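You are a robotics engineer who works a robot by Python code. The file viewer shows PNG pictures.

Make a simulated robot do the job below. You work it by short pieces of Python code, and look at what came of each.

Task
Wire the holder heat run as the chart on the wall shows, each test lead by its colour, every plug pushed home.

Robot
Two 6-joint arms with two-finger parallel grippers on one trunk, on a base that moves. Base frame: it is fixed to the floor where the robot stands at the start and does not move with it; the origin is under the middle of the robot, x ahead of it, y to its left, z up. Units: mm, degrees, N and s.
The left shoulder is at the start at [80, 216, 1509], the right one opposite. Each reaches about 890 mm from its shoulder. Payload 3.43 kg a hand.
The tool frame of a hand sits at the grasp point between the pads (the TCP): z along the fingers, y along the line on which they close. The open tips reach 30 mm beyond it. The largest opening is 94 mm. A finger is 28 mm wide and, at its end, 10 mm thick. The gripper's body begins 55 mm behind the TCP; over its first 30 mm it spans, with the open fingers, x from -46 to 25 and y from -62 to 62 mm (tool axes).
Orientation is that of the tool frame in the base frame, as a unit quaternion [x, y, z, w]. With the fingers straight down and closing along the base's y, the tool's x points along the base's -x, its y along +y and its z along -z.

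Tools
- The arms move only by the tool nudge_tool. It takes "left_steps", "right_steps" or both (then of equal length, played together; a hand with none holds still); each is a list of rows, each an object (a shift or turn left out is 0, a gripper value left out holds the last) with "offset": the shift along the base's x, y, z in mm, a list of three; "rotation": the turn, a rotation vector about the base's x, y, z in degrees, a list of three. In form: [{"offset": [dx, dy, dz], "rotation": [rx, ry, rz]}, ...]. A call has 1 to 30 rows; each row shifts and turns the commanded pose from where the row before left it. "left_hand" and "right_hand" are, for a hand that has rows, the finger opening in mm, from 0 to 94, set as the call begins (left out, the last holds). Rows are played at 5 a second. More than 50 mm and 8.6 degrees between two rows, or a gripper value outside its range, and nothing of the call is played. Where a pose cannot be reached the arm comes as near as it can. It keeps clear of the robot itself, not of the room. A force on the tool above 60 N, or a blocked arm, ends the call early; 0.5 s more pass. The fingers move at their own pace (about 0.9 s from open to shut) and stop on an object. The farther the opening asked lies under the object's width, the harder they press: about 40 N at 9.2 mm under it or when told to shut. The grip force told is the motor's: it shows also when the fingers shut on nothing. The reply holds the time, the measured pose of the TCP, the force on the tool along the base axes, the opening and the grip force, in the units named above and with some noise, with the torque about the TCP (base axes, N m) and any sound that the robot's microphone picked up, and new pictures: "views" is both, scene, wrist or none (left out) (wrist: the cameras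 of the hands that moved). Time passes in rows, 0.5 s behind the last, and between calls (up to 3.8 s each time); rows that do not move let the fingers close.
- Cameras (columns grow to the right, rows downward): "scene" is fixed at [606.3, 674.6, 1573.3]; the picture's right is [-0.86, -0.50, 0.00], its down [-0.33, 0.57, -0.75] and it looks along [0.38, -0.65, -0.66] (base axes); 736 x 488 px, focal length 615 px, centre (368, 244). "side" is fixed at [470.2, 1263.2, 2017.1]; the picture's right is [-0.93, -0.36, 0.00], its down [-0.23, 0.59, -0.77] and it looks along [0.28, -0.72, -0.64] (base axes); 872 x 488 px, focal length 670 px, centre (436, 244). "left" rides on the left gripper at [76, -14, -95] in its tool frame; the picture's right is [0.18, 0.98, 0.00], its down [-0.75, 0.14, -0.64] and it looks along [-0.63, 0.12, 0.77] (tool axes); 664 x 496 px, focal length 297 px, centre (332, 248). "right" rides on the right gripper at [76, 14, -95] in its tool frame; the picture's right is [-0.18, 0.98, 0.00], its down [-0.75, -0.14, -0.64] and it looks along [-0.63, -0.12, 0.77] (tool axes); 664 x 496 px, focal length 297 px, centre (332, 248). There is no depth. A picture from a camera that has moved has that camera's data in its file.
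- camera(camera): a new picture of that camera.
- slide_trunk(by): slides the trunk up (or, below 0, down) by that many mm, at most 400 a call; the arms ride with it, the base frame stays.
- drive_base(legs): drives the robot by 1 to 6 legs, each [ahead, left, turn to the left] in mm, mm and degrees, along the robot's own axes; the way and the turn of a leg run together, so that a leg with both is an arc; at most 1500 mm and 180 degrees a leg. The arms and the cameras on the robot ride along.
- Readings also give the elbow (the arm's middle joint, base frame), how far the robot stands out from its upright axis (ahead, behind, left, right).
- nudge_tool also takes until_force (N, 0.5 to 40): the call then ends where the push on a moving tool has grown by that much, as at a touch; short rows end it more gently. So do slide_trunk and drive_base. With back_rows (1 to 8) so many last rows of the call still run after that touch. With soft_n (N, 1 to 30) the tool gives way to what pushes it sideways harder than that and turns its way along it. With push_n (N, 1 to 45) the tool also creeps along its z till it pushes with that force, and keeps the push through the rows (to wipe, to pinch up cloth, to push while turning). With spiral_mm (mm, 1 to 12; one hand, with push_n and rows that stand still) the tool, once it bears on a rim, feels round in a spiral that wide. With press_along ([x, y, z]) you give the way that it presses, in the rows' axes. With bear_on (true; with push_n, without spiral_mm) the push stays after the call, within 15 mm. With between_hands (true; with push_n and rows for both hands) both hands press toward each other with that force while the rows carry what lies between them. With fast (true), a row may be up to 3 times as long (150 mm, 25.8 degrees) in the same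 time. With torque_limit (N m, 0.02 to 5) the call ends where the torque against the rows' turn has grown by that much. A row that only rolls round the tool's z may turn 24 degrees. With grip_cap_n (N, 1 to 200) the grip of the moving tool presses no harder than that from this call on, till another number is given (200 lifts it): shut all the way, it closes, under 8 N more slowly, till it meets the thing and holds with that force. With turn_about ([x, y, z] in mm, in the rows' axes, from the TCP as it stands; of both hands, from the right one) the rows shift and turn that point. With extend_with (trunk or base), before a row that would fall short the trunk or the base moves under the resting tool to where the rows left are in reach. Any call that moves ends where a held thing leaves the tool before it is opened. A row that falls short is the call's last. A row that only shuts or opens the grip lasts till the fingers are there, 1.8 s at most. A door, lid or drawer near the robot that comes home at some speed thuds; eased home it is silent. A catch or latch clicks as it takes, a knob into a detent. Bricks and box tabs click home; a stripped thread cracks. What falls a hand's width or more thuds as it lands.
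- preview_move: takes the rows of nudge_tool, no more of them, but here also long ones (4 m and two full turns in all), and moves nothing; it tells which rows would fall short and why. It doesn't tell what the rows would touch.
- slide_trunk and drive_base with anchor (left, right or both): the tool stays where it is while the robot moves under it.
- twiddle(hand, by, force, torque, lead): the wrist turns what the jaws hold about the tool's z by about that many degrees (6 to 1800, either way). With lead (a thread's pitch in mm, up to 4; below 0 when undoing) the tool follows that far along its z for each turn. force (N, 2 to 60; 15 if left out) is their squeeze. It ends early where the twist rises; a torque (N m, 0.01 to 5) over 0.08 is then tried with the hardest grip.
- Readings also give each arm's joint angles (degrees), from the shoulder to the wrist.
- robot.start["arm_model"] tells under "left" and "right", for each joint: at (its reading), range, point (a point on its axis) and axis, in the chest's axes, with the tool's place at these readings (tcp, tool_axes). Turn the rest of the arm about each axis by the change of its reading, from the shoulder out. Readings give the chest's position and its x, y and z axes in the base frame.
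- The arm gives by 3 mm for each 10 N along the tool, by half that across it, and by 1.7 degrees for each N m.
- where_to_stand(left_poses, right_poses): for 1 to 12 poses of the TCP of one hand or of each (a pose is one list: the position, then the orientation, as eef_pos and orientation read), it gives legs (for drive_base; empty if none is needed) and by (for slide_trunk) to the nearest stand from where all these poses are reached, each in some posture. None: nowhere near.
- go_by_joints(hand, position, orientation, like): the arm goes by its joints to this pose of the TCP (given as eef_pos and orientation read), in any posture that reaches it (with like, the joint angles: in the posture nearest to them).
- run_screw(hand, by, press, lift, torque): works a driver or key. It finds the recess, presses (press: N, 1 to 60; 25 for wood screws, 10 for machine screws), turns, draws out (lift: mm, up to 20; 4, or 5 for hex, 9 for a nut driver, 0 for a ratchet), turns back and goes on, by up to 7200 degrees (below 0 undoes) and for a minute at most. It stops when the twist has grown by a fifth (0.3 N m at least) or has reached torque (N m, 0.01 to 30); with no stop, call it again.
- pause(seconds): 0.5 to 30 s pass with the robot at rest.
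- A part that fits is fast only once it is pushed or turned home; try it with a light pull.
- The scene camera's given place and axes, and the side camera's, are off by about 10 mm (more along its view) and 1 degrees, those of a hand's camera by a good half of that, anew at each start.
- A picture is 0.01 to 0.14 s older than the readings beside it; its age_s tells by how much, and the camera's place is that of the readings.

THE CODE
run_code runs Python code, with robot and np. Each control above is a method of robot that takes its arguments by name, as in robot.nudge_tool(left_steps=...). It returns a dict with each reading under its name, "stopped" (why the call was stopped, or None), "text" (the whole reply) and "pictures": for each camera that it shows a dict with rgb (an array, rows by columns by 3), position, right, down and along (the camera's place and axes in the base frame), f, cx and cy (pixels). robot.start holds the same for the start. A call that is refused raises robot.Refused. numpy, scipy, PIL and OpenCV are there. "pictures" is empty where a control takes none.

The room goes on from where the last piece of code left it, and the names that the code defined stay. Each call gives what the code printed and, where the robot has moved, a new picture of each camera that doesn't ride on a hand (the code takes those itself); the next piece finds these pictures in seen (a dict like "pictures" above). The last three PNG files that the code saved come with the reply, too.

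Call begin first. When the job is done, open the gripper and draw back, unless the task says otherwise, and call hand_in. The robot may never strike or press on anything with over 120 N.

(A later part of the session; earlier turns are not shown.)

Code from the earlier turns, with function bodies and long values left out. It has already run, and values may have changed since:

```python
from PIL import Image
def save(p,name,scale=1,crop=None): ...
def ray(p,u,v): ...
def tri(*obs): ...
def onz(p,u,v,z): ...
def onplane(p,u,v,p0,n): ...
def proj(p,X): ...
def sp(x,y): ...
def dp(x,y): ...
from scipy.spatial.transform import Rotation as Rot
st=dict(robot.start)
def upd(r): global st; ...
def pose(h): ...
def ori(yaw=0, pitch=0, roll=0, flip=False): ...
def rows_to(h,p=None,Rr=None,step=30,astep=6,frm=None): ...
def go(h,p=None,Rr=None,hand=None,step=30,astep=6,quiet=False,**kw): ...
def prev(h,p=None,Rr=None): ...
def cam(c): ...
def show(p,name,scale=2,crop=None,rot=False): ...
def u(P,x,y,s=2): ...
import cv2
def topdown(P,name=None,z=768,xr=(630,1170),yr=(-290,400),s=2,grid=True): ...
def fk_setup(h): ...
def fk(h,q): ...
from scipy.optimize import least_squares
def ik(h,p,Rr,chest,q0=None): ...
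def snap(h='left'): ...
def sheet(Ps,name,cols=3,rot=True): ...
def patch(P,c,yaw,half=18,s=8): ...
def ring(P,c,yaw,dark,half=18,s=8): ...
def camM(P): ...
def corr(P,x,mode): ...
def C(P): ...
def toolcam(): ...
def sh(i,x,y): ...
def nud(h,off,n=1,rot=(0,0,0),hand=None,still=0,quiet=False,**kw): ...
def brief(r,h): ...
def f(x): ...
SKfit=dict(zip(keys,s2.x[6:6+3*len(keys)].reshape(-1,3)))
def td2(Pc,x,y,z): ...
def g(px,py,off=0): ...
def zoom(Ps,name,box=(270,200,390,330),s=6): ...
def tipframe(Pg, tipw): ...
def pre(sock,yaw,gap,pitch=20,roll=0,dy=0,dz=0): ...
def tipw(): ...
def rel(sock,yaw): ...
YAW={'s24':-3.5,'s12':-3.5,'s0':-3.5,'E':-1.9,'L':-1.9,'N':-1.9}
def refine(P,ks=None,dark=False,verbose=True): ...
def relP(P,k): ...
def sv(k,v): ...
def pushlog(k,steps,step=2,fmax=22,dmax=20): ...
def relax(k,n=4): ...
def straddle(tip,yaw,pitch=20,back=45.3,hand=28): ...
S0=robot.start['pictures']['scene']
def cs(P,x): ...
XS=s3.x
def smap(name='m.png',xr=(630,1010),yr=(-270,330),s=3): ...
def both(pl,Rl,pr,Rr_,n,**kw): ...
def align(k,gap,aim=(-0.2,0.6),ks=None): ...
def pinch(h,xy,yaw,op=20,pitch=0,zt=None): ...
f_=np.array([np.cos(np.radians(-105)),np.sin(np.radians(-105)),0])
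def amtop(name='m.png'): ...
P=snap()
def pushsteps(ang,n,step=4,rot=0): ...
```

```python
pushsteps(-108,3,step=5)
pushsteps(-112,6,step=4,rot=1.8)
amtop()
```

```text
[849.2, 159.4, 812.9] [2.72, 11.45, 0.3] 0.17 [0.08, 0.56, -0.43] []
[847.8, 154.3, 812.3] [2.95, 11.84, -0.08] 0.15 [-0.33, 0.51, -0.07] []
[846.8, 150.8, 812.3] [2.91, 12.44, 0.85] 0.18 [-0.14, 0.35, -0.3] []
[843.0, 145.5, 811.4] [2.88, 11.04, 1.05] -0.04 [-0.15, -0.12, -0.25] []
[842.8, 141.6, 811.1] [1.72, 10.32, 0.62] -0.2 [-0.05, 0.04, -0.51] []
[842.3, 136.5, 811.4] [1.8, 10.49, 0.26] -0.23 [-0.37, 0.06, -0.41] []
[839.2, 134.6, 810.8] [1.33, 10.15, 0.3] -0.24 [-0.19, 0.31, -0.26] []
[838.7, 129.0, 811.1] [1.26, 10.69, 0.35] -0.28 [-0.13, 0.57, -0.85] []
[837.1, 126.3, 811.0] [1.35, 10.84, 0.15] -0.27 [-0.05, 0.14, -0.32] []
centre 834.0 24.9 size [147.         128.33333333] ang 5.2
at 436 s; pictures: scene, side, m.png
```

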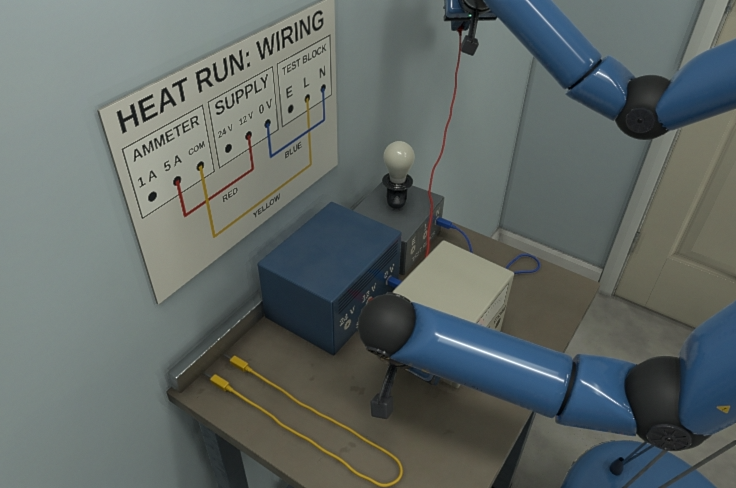

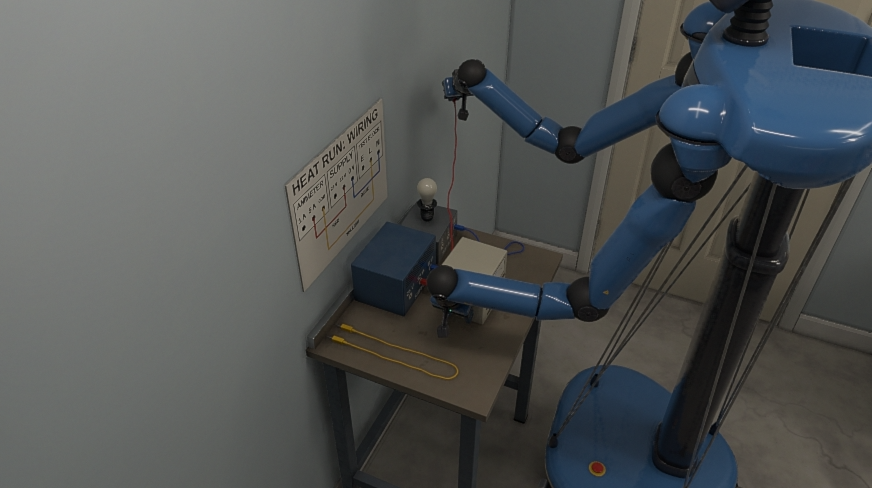

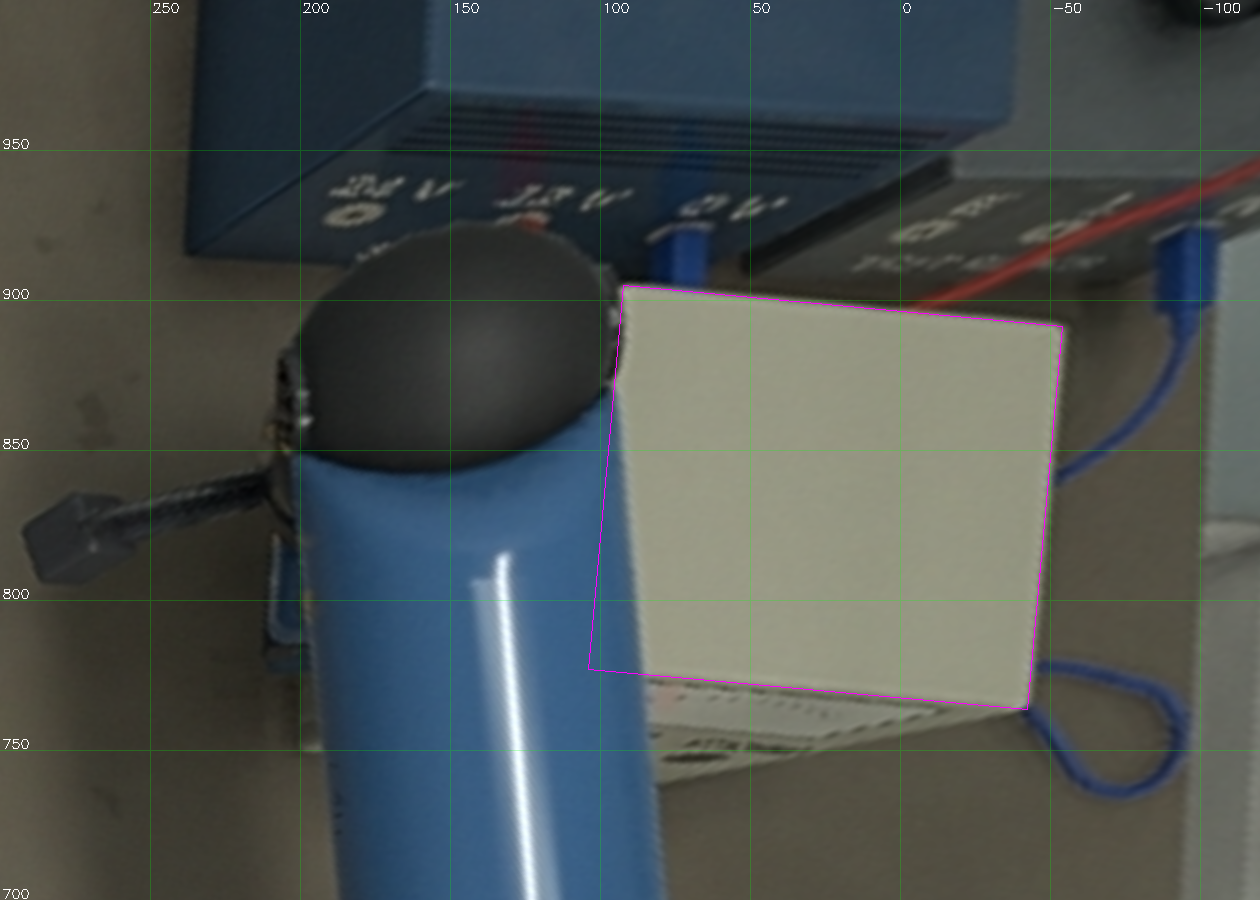

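```python
pushsteps(-105,2,step=4,rot=0.5)
r=nud('left',[5,45,10],n=4,quiet=True)
r=go('left',[880,200,880],ori(-85,25),hand=70)
r=go('left',[915,175,870],ori(-85,25),until_force=4,step=10)
P=snap();show(P,'a.png',2,rot=True)
def amrect(Sx):
    im=topdown(cs(Sx,XS),None,z=900.5,xr=(700,1000),yr=(-120,300),s=3,grid=False)
    g=im.astype(int);m=((g[...,0]>135)&(g[...,1]>135)&(abs(g[...,0]-g[...,1])<15)&(g[...,0]-g[...,2]>10)).astype('u1')
    m=cv2.morphologyEx(m,cv2.MORPH_OPEN,np.ones((7,7),'u1'))
    c=max(cv2.findContours(m,cv2.RETR_EXTERNAL,cv2.CHAIN_APPROX_NONE)[0],key=cv2.contourArea)
    rect=cv2.minAreaRect(c);return round(1000-rect[0][1]/3,1),round(300-rect[0][0]/3,1),(np.array(rect[1])/3).round(0),round(rect[2],1)
print(amrect(S0),amrect(cam('scene')))
```

```text
[835.6, 122.7, 810.3] [0.49, 10.57, 0.29] -0.23 [-0.32, -0.25, -0.23] []
[833.8, 118.9, 810.5] [0.71, 10.71, 0.33] -0.25 [-0.23, -0.17, -0.78] []
left t 439.7 pos [880.7 200.  881. ] z [ 0.03  -0.418 -0.908] x [-0.077  0.905 -0.419] F [0.6, 0.0, 0.2] T [0.0, 0.0, -0.03] open 70.2 grip 0.1
left t 441.8 pos [915.2 174.2 869.5] z [ 0.042 -0.422 -0.905] x [-0.079  0.902 -0.424] F [1.8, 0.5, 0.7] T [0.0, 0.01, 0.0] open 70.2 grip 0.0
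(867.7, 7.8, array([128., 150.]), 89.3) (832.6, 4.4, array([120., 128.]), 2.9)
at 442 s; pictures: scene, side, a.png
```

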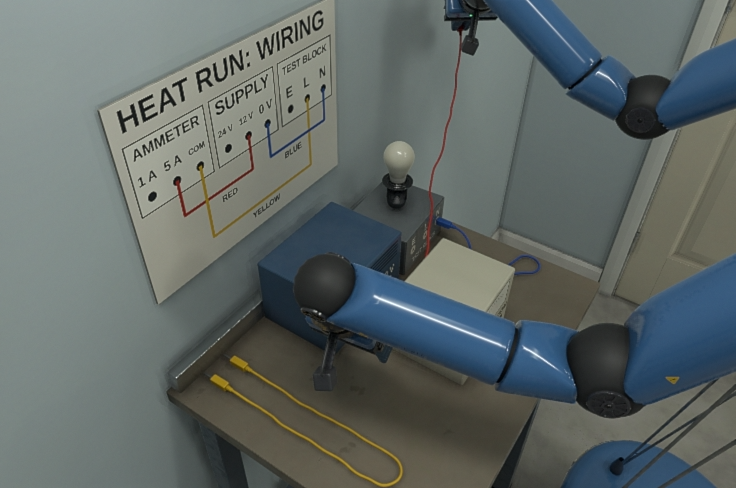

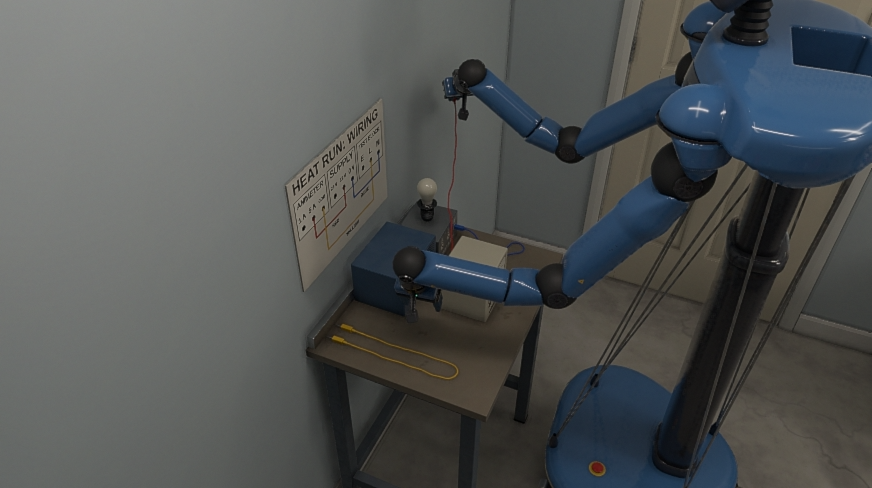

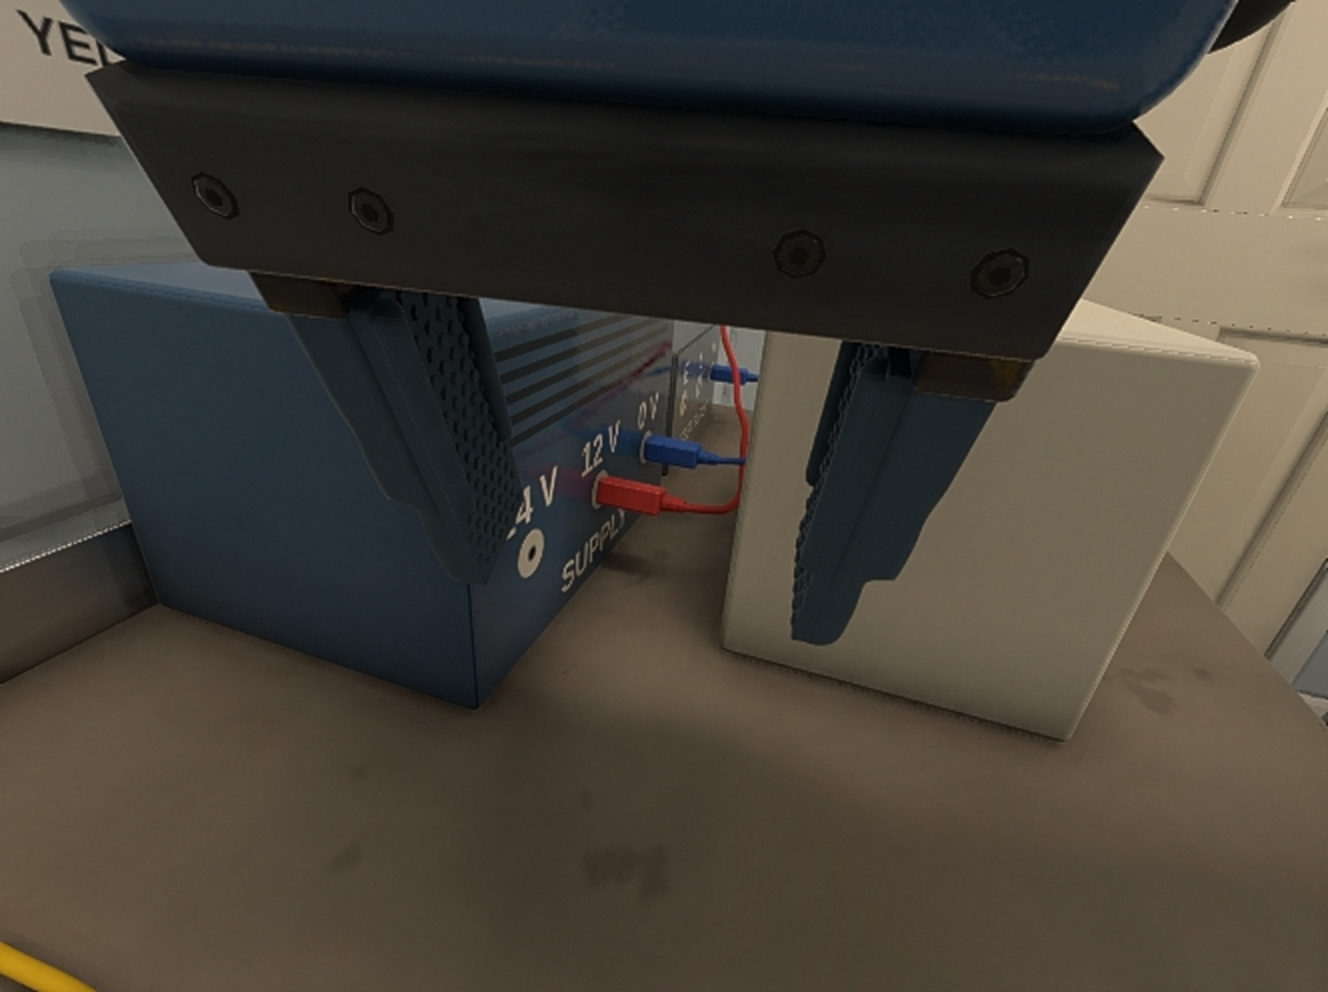

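```python
r=go('left',[860,290,900],ori(-60,25),quiet=True)
r=go('left',[800,400,930],ori(-10,25),hand=34)
prev('right',[930,-400,1010],ori(-30,28))
r=go('right',[930,-400,1010],ori(-30,28),step=12,astep=4,until_force=3)
r=go('right',[770,-300,920],ori(20,12),step=12,astep=4,until_force=3)
r=go('right',[700,-150,870],ori(65,10),step=12,astep=4,until_force=3)
```

```text
left t 446.1 pos [802.5 398.6 930.6] z [ 0.411 -0.072 -0.909] x [-0.894  0.162 -0.418] F [0.4, 0.0, -0.9] T [-0.03, -0.01, -0.03] open 34.5 grip 0.1
every row is in reach
right t 452.9 pos [ 930.7 -398.5 1007.9] z [ 0.408 -0.237 -0.882] x [-0.76   0.446 -0.472] F [-0.6, -0.3, 0.3] T [0.03, -0.03, 0.02] open 10.5 grip 40.2
right t 461.6 pos [ 769.9 -300.5  923.1] z [ 0.197  0.074 -0.978] x [-0.917 -0.339 -0.21 ] F [0.1, 0.3, -0.1] T [0.02, -0.02, 0.0] open 10.5 grip 40.6
right t 468.9 pos [ 700.3 -151.1  868.3] z [ 0.067  0.154 -0.986] x [-0.417 -0.893 -0.168] F [1.4, 0.1, -0.6] T [0.05, 0.0, -0.03] open 10.5 grip 39.8
at 469 s; pictures: scene, side
```

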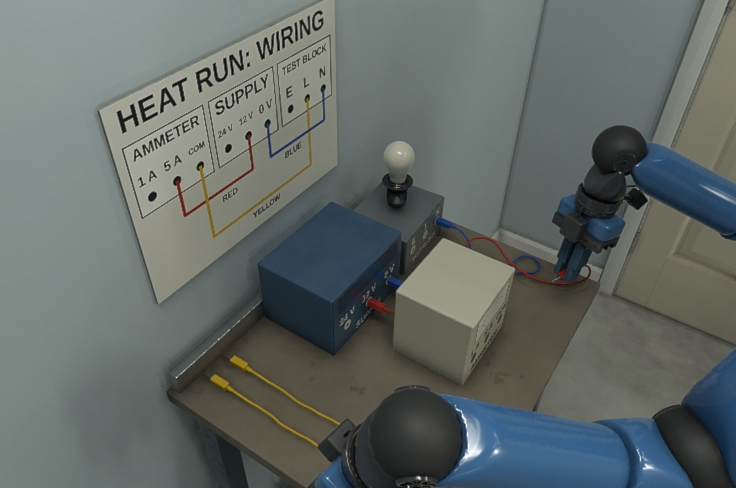

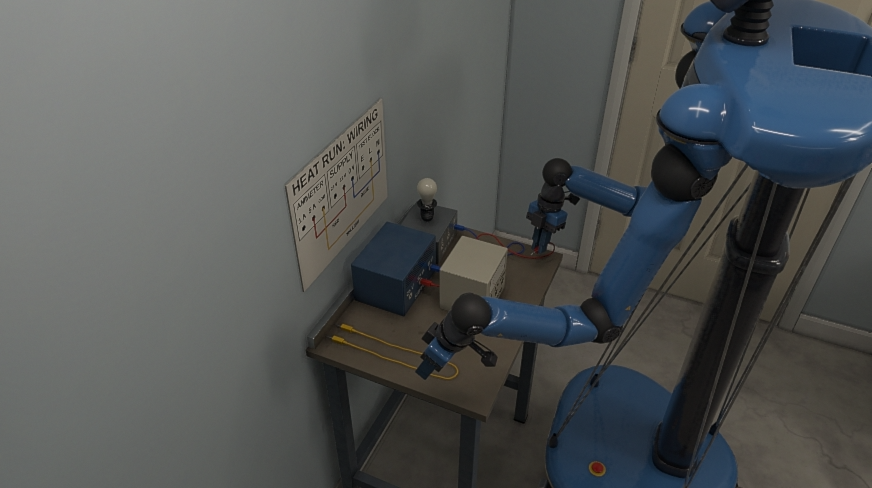

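```python
prev('right',[697,30,815],ori(88,10))
r=go('right',[695,-90,840],ori(85,10),step=10,astep=4,until_force=3,quiet=True)
r=go('right',[697,30,806],ori(88,10),step=10,astep=4,until_force=3)
r=nud('right',[0,0,-18],n=12,until_force=2.5)
```

```text
every row is in reach
right t 477.3 pos [696.8  29.7 805.5] z [ 0.012  0.172 -0.985] x [-0.037 -0.984 -0.172] F [0.1, -0.2, 0.2] T [0.03, -0.01, 0.0] open 10.5 grip 40.0
right t 480.0 pos [697.1  29.4 793.3] z [ 0.011  0.172 -0.985] x [-0.034 -0.984 -0.172] F [0.5, -0.1, 0.3] T [-0.02, 0.0, 0.0] open 10.5 grip 40.0
   > stopped in row 11 (right hand): the force on the tool changed by as much as was asked; the commanded pose now lies on the row's line, as far along as the tool got
at 480 s; pictures: scene, side
```

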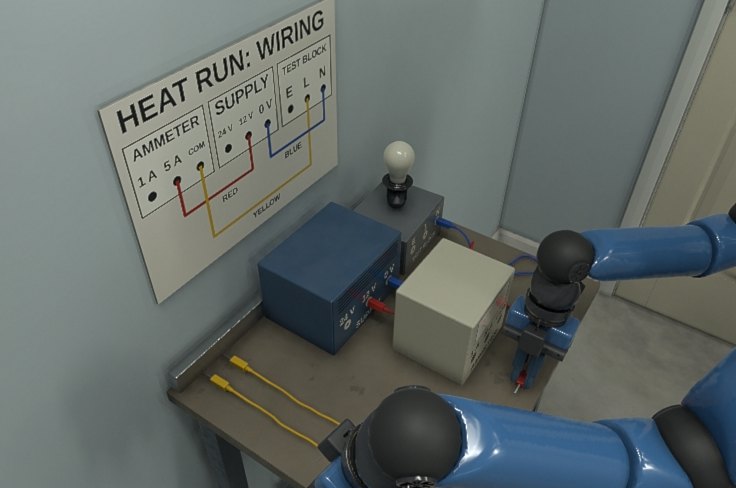

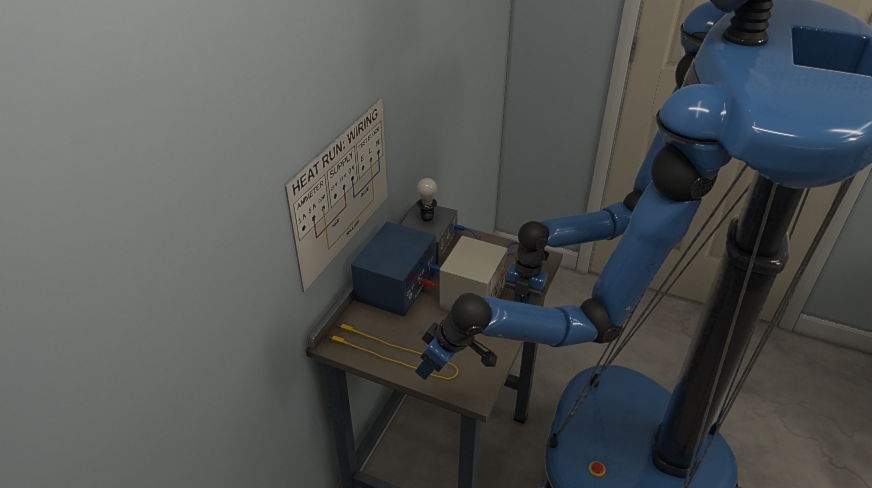

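```python
r=nud('right',[0,0,0.3],hand=22,still=4,quiet=True)
PR=snap('right');show(PR,'a.png',1.2,rot=True)
r=nud('right',[0,-5,60],n=5,quiet=True)
r=go('right',[720,-200,900],ori(60,15),quiet=True)
r=go('right',[800,-380,930],ori(30,25))
r=upd(robot.slide_trunk(by=45));print(r['chest position'])
smap()
```

```text
right t 487.2 pos [ 800.3 -381.5  928. ] z [ 0.361  0.207 -0.909] x [-0.789 -0.451 -0.417] F [-1.1, 0.3, -0.5] T [0.0, -0.04, -0.06] open 21.7 grip 0.2
[329.9, -69.4, 1388.6]
at 488 s; pictures: scene, side, a.png, m.png
```

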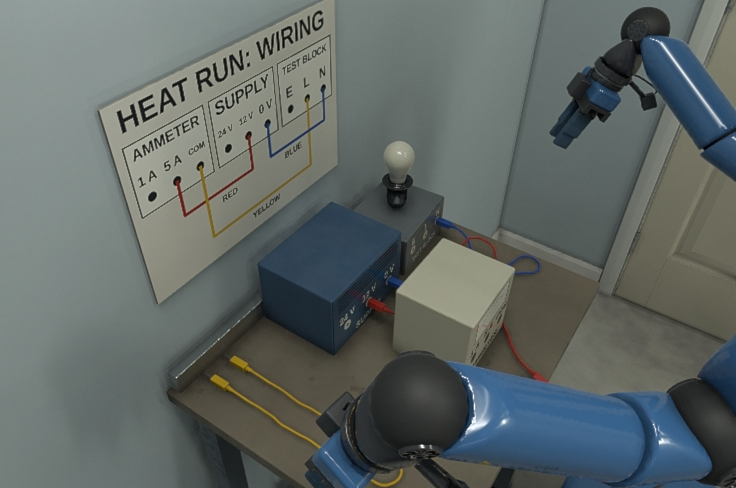

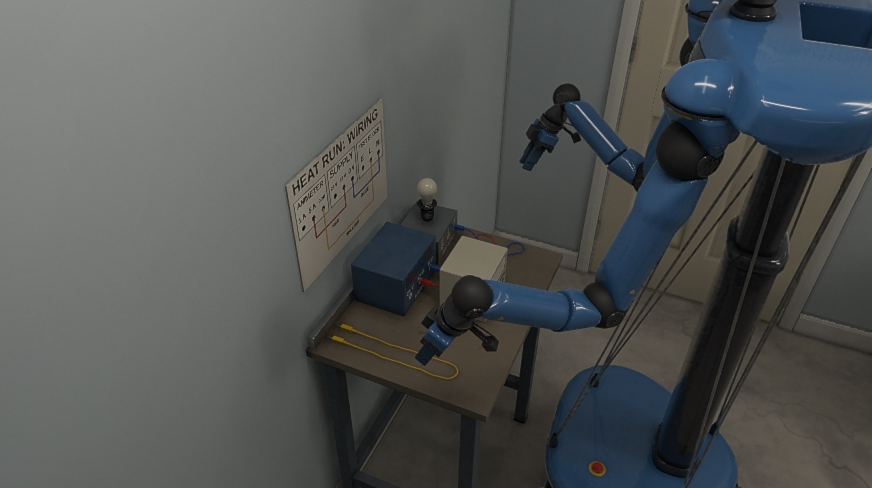

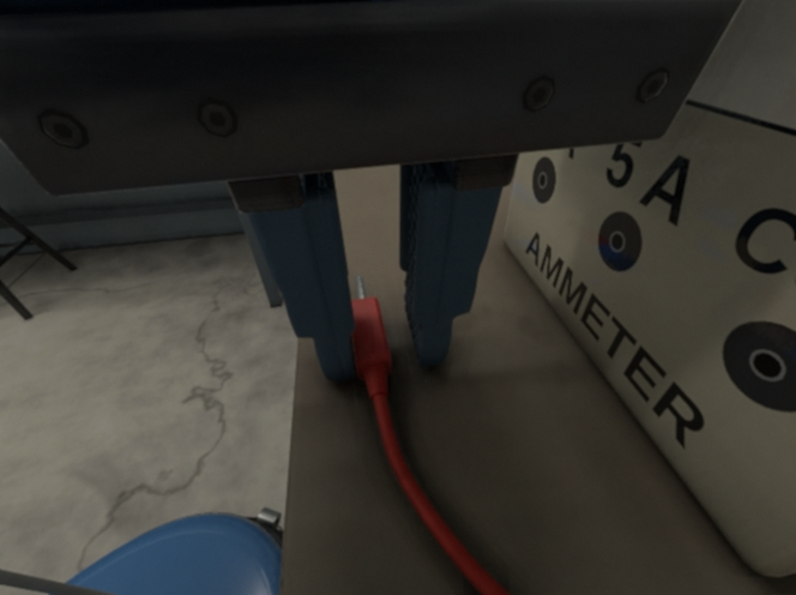

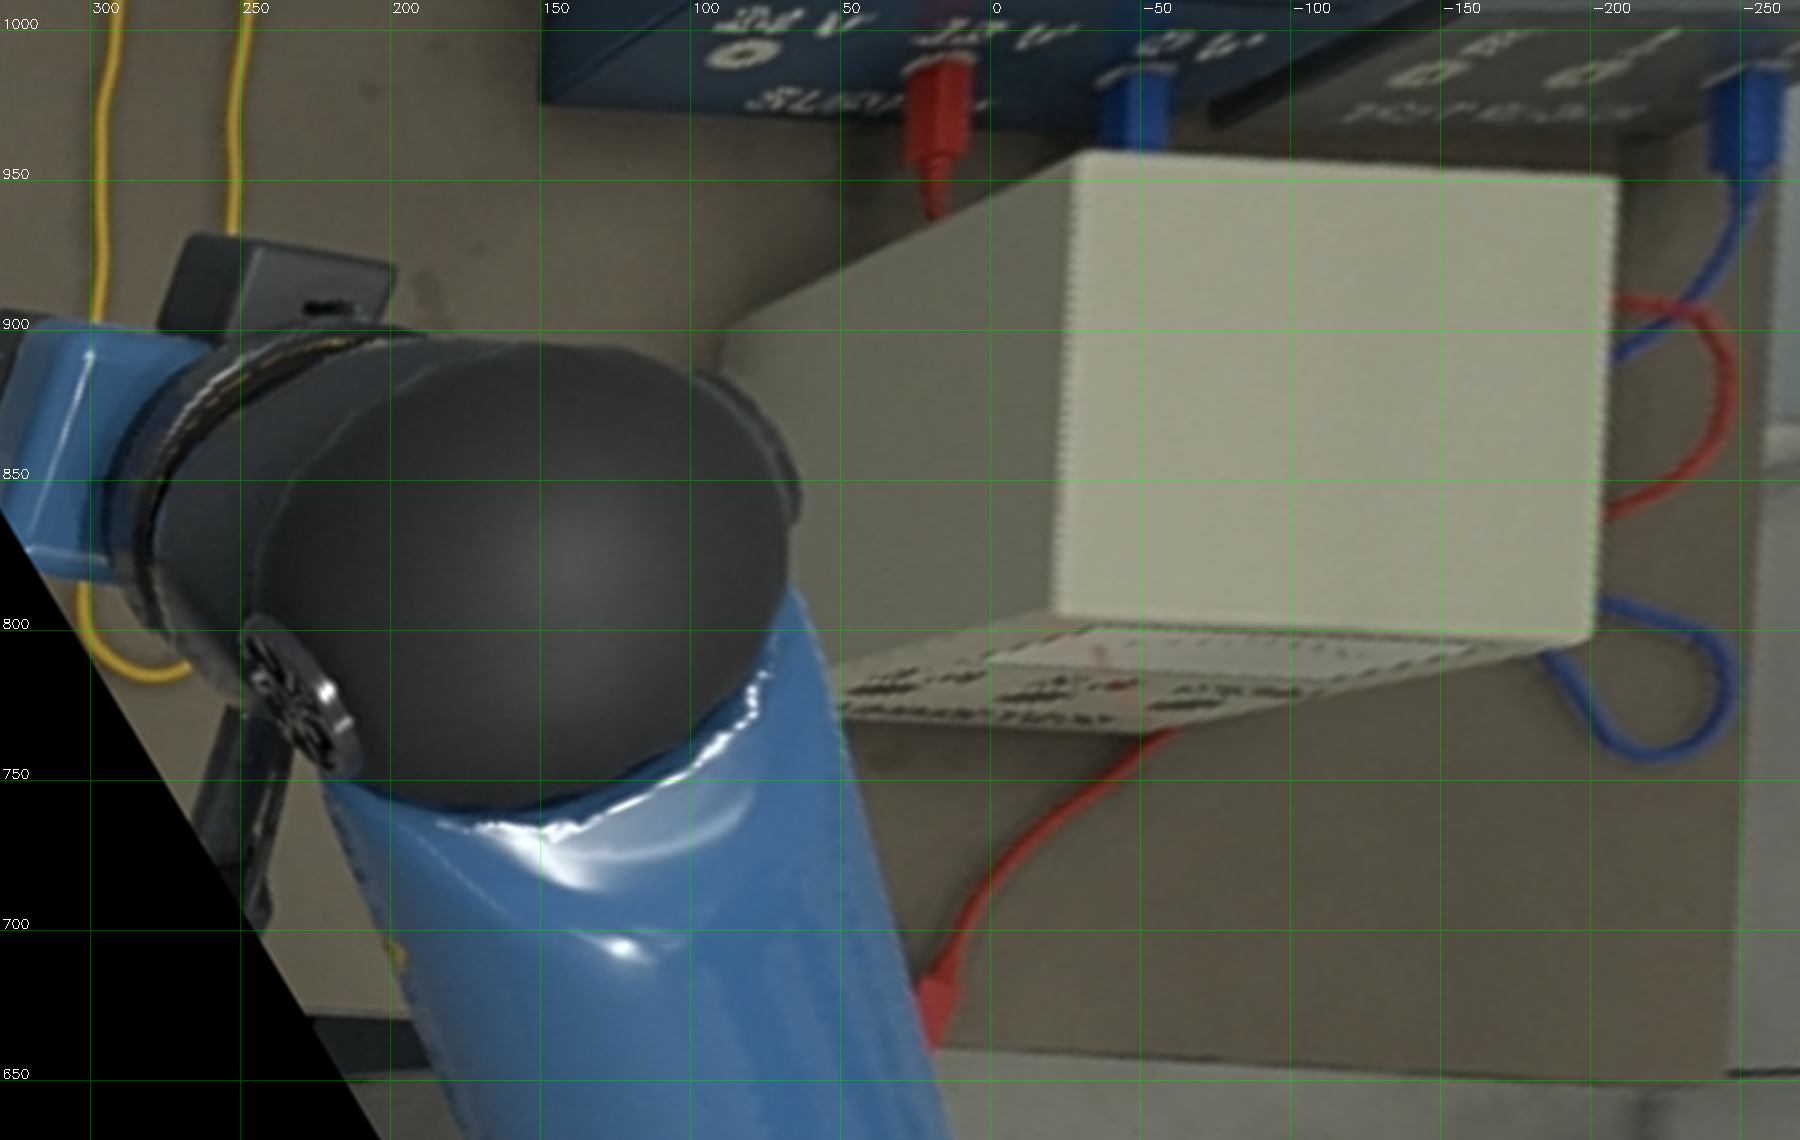

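```python
r=go('left',[720,200,940],ori(-10,15),hand=70,quiet=True)
r=go('left',[680,70,890],ori(-30,10),hand=94)
Pa=snap();show(Pa,'a.png',1.5,rot=True)
r=go('left',[690,0,880],ori(60,5))
Pb=snap();show(Pb,'b.png',1.5,rot=True)
Image.fromarray(np.hstack([topdown(C(Q),None,z=768.5,xr=(620,740),yr=(-30,70),s=8) for Q in(Pa,Pb)])).save('c.png')
```

```text
left t 491.9 pos [677.7  67.9 887.2] z [ 0.148 -0.079 -0.986] x [-0.85   0.499 -0.168] F [0.8, -0.5, -0.5] T [0.03, 0.01, 0.04] open 94.0 grip 0.1
left t 496.1 pos [6.914e+02 8.000e-01 8.821e+02] z [ 0.045  0.077 -0.996] x [-0.497 -0.863 -0.089] F [-0.8, -0.4, -0.2] T [0.03, 0.01, 0.04] open 94.0 grip 0.1
at 497 s; pictures: scene, side, a.png, b.png, c.png
```

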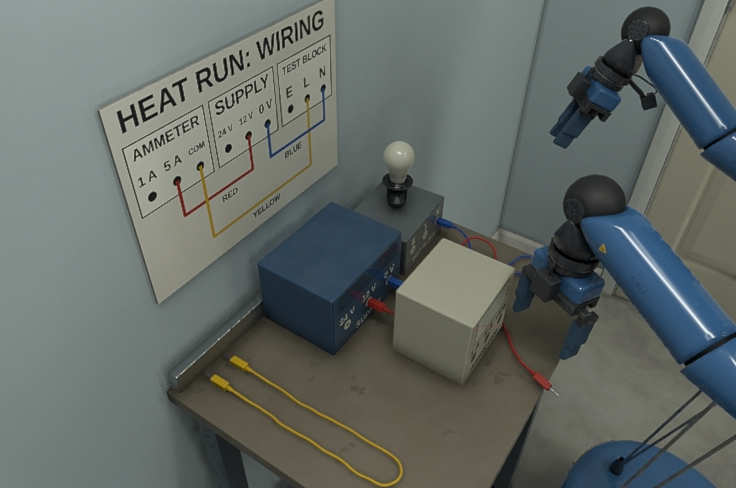

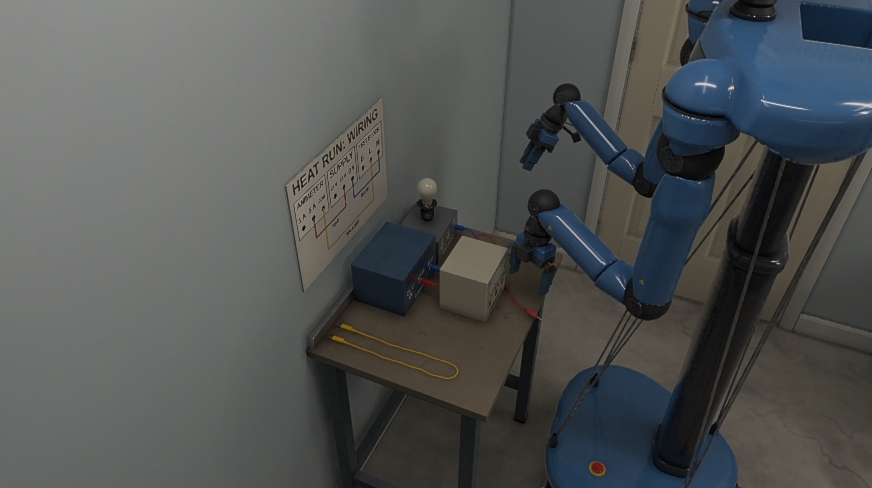

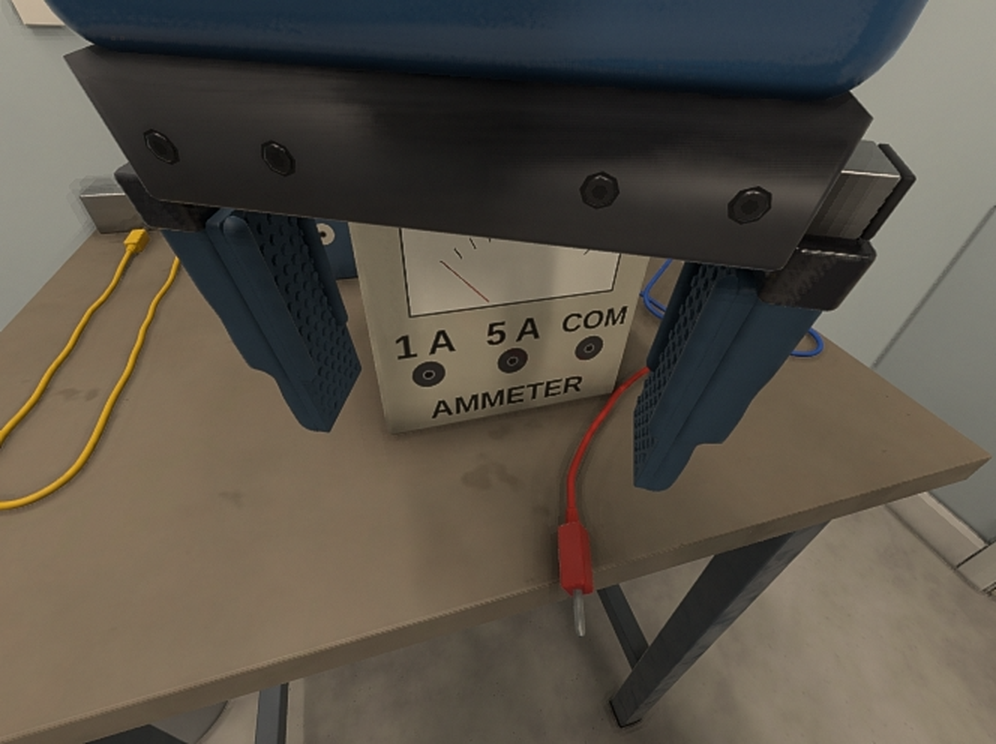

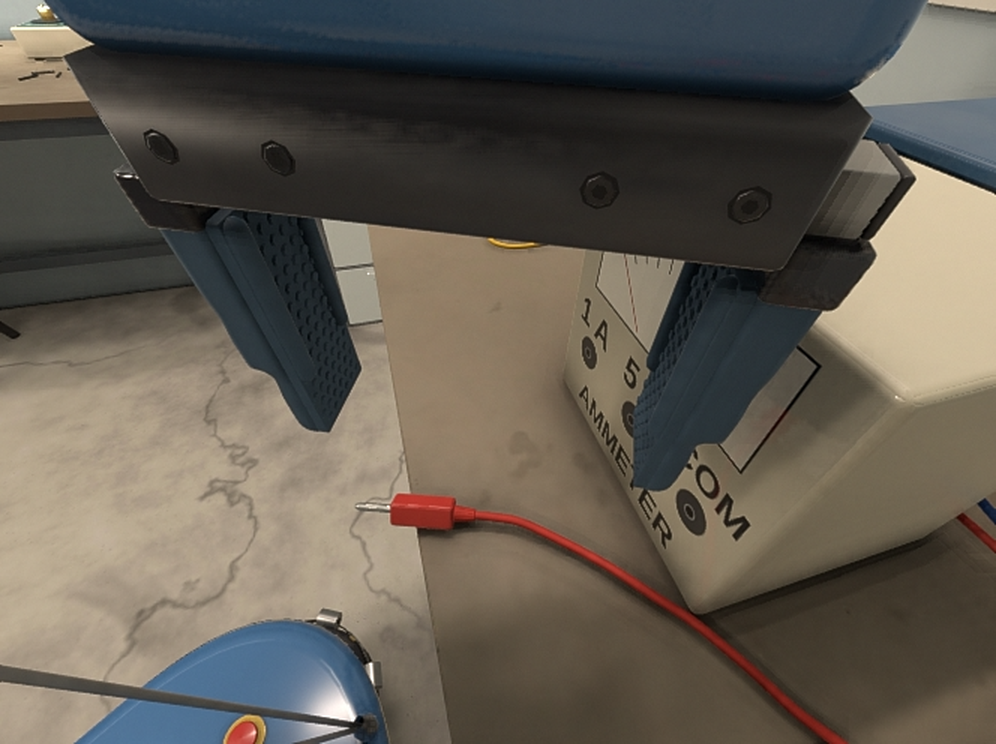

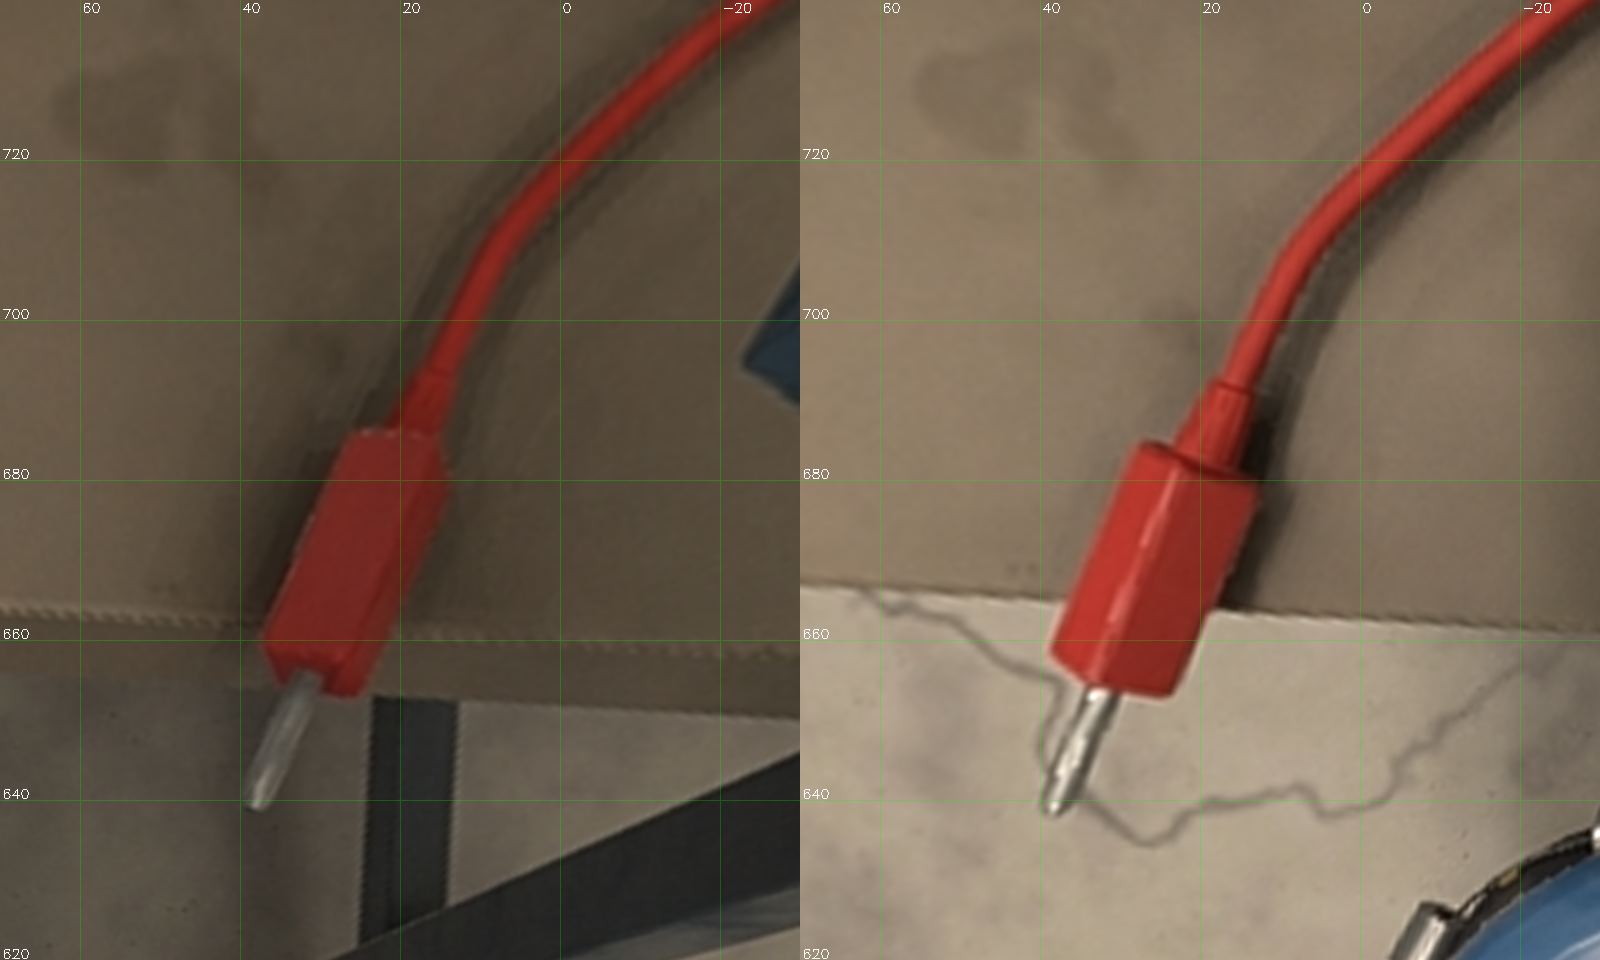

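```python
VA=[Pa,Pb]
for p,Rr in [([700,10,870],ori(-3,20)),([700,-50,880],ori(20,20)),([690,90,880],ori(-25,20))]:
    go('left',p,Rr,quiet=True);VA.append(snap())
def fitbox(Vs,names,spacing,c0,yaw0,dark):
    # sockets in a row at z=806.7; names left to right
    def pts(x): 
        e=np.array([np.sin(np.radians(x[2])),-np.cos(np.radians(x[2])),0])
        return {k:np.array([x[0],x[1],806.7])+e*spacing*(i-1) for i,k in enumerate(names)}
    x=np.array([*c0,yaw0],float)
    for it in range(2):
        obs=[]
        for i,P in enumerate(Vs):
            for k,X in pts(x).items():
                o,im=ring(C(P),X,x[2],dark)
                if o and 8.7<o[1]<9.7: obs.append((i,k,o[0]))
        def f(v):
            X=pts(v);dP=v[3:].reshape(-1,6);Cs=[]
            for P,d in zip(Vs,dP):
                Q=dict(P);Q['tcp']=P['tcp']+d[:3];Q['R']=Rot.from_rotvec(d[3:],degrees=True)*P['R'];Cs.append(C(Q))
            return np.concatenate([(proj(Cs[i],X[k])-uv)/.2 for i,k,uv in obs]+[(dP/[.7,.7,.7,.07,.07,.07]).ravel()])
        s=least_squares(f,np.r_[x,np.zeros(6*len(Vs))]);x=s.x[:3]
    print('n',len(obs),'fit',x.round(2),'max res px',(np.abs(s.fun[:2*len(obs)]).max()*.2).round(2),'\n',s.x[3:].reshape(-1,6)[:,:3].round(1))
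    for k,X in pts(x).items(): SKfit[k]=X;YAW[k]=x[2]
    return x
am0=np.array([804.0,5.9,0.4])
xa=fitbox(VA,['a1','a5','com'],48,[768,20],-3,True)
ch=np.array(st['chest position'])
for th in (5,10,15):
    print(th,ik('left',[675,23,793],ori(157,th,flip=True),ch,q0=[-20,0,0,100,0,-90,0]),ik('left',[735,20,831],ori(-3,th,flip=True),ch,q0=[-20,0,0,100,0,-90,-150]))
```

```text
n 13 fit [769.48  19.62  -3.09] max res px 0.12 
 [[-0.3 -0.4  0.2]
 [-0.4  0.7  0.3]
 [-0.1  0.   0.2]
 [ 0.6 -0.2  0.3]
 [ 0.2 -0.2  0.5]]
5 (array([-25.,  -7.,   0.,  99.,   0., -97.,   2.]), 0.0, array([ 402.,  149., 1025.])) (array([ -22.,   -4.,    0.,  102.,   -2.,  -94., -161.]), 0.0, array([ 421.,  141., 1025.]))
10 (array([ -25.,   -4.,    0.,   96.,    0., -101.,    2.]), 0.0, array([ 418.,  142., 1025.])) (array([ -23.,   -6.,    0.,  105.,   -3.,  -89., -160.]), 0.0, array([ 406.,  148., 1024.]))
15 (array([ -25.,   -1.,    0.,   92.,    0., -105.,    2.]), 0.0, array([ 435.,  135., 1026.])) (array([ -24.,   -9.,    0.,  106.,   -5.,  -83., -159.]), 0.0, array([ 391.,  155., 1025.]))
at 504 s; pictures: scene, side
```

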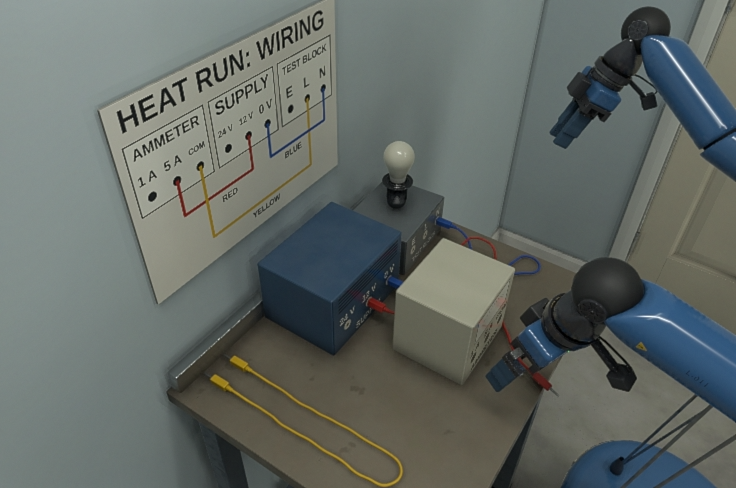

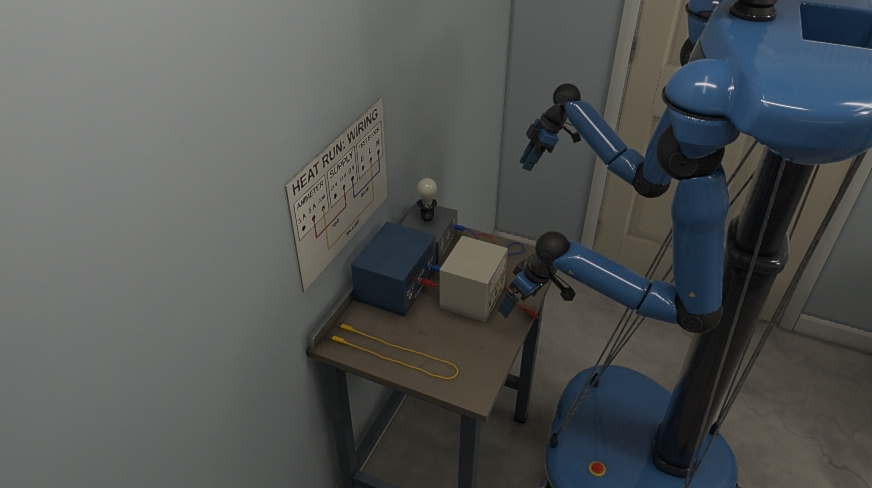

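```python
RF=ori(157.1,12,flip=True)
r=go('left',[676.5,22.2,850],RF,hand=30,step=15)
Ph=snap()
r=go('left',[676.5,22.2,808],RF,step=10,until_force=4)
Ph2=snap()
Image.fromarray(np.hstack([topdown(C(Q),None,z=768.5,xr=(620,720),yr=(-20,70),s=8) for Q in(Ph,Ph2)])).save('c.png');show(Ph2,'a.png',1.5,rot=True)
```

```text
left t 505.7 pos [677.9  23.4 848.8] z [-0.19   0.091 -0.977] x [-0.901  0.379  0.211] F [-0.5, -0.1, -0.8] T [-0.01, -0.02, -0.03] open 30.1 grip 0.0
left t 508.4 pos [674.5  21.2 808.1] z [-0.196  0.076 -0.978] x [-0.9    0.382  0.21 ] F [-0.3, 0.9, 0.4] T [0.03, -0.03, -0.02] open 30.1 grip 0.1
at 509 s; pictures: scene, side, c.png, a.png
```

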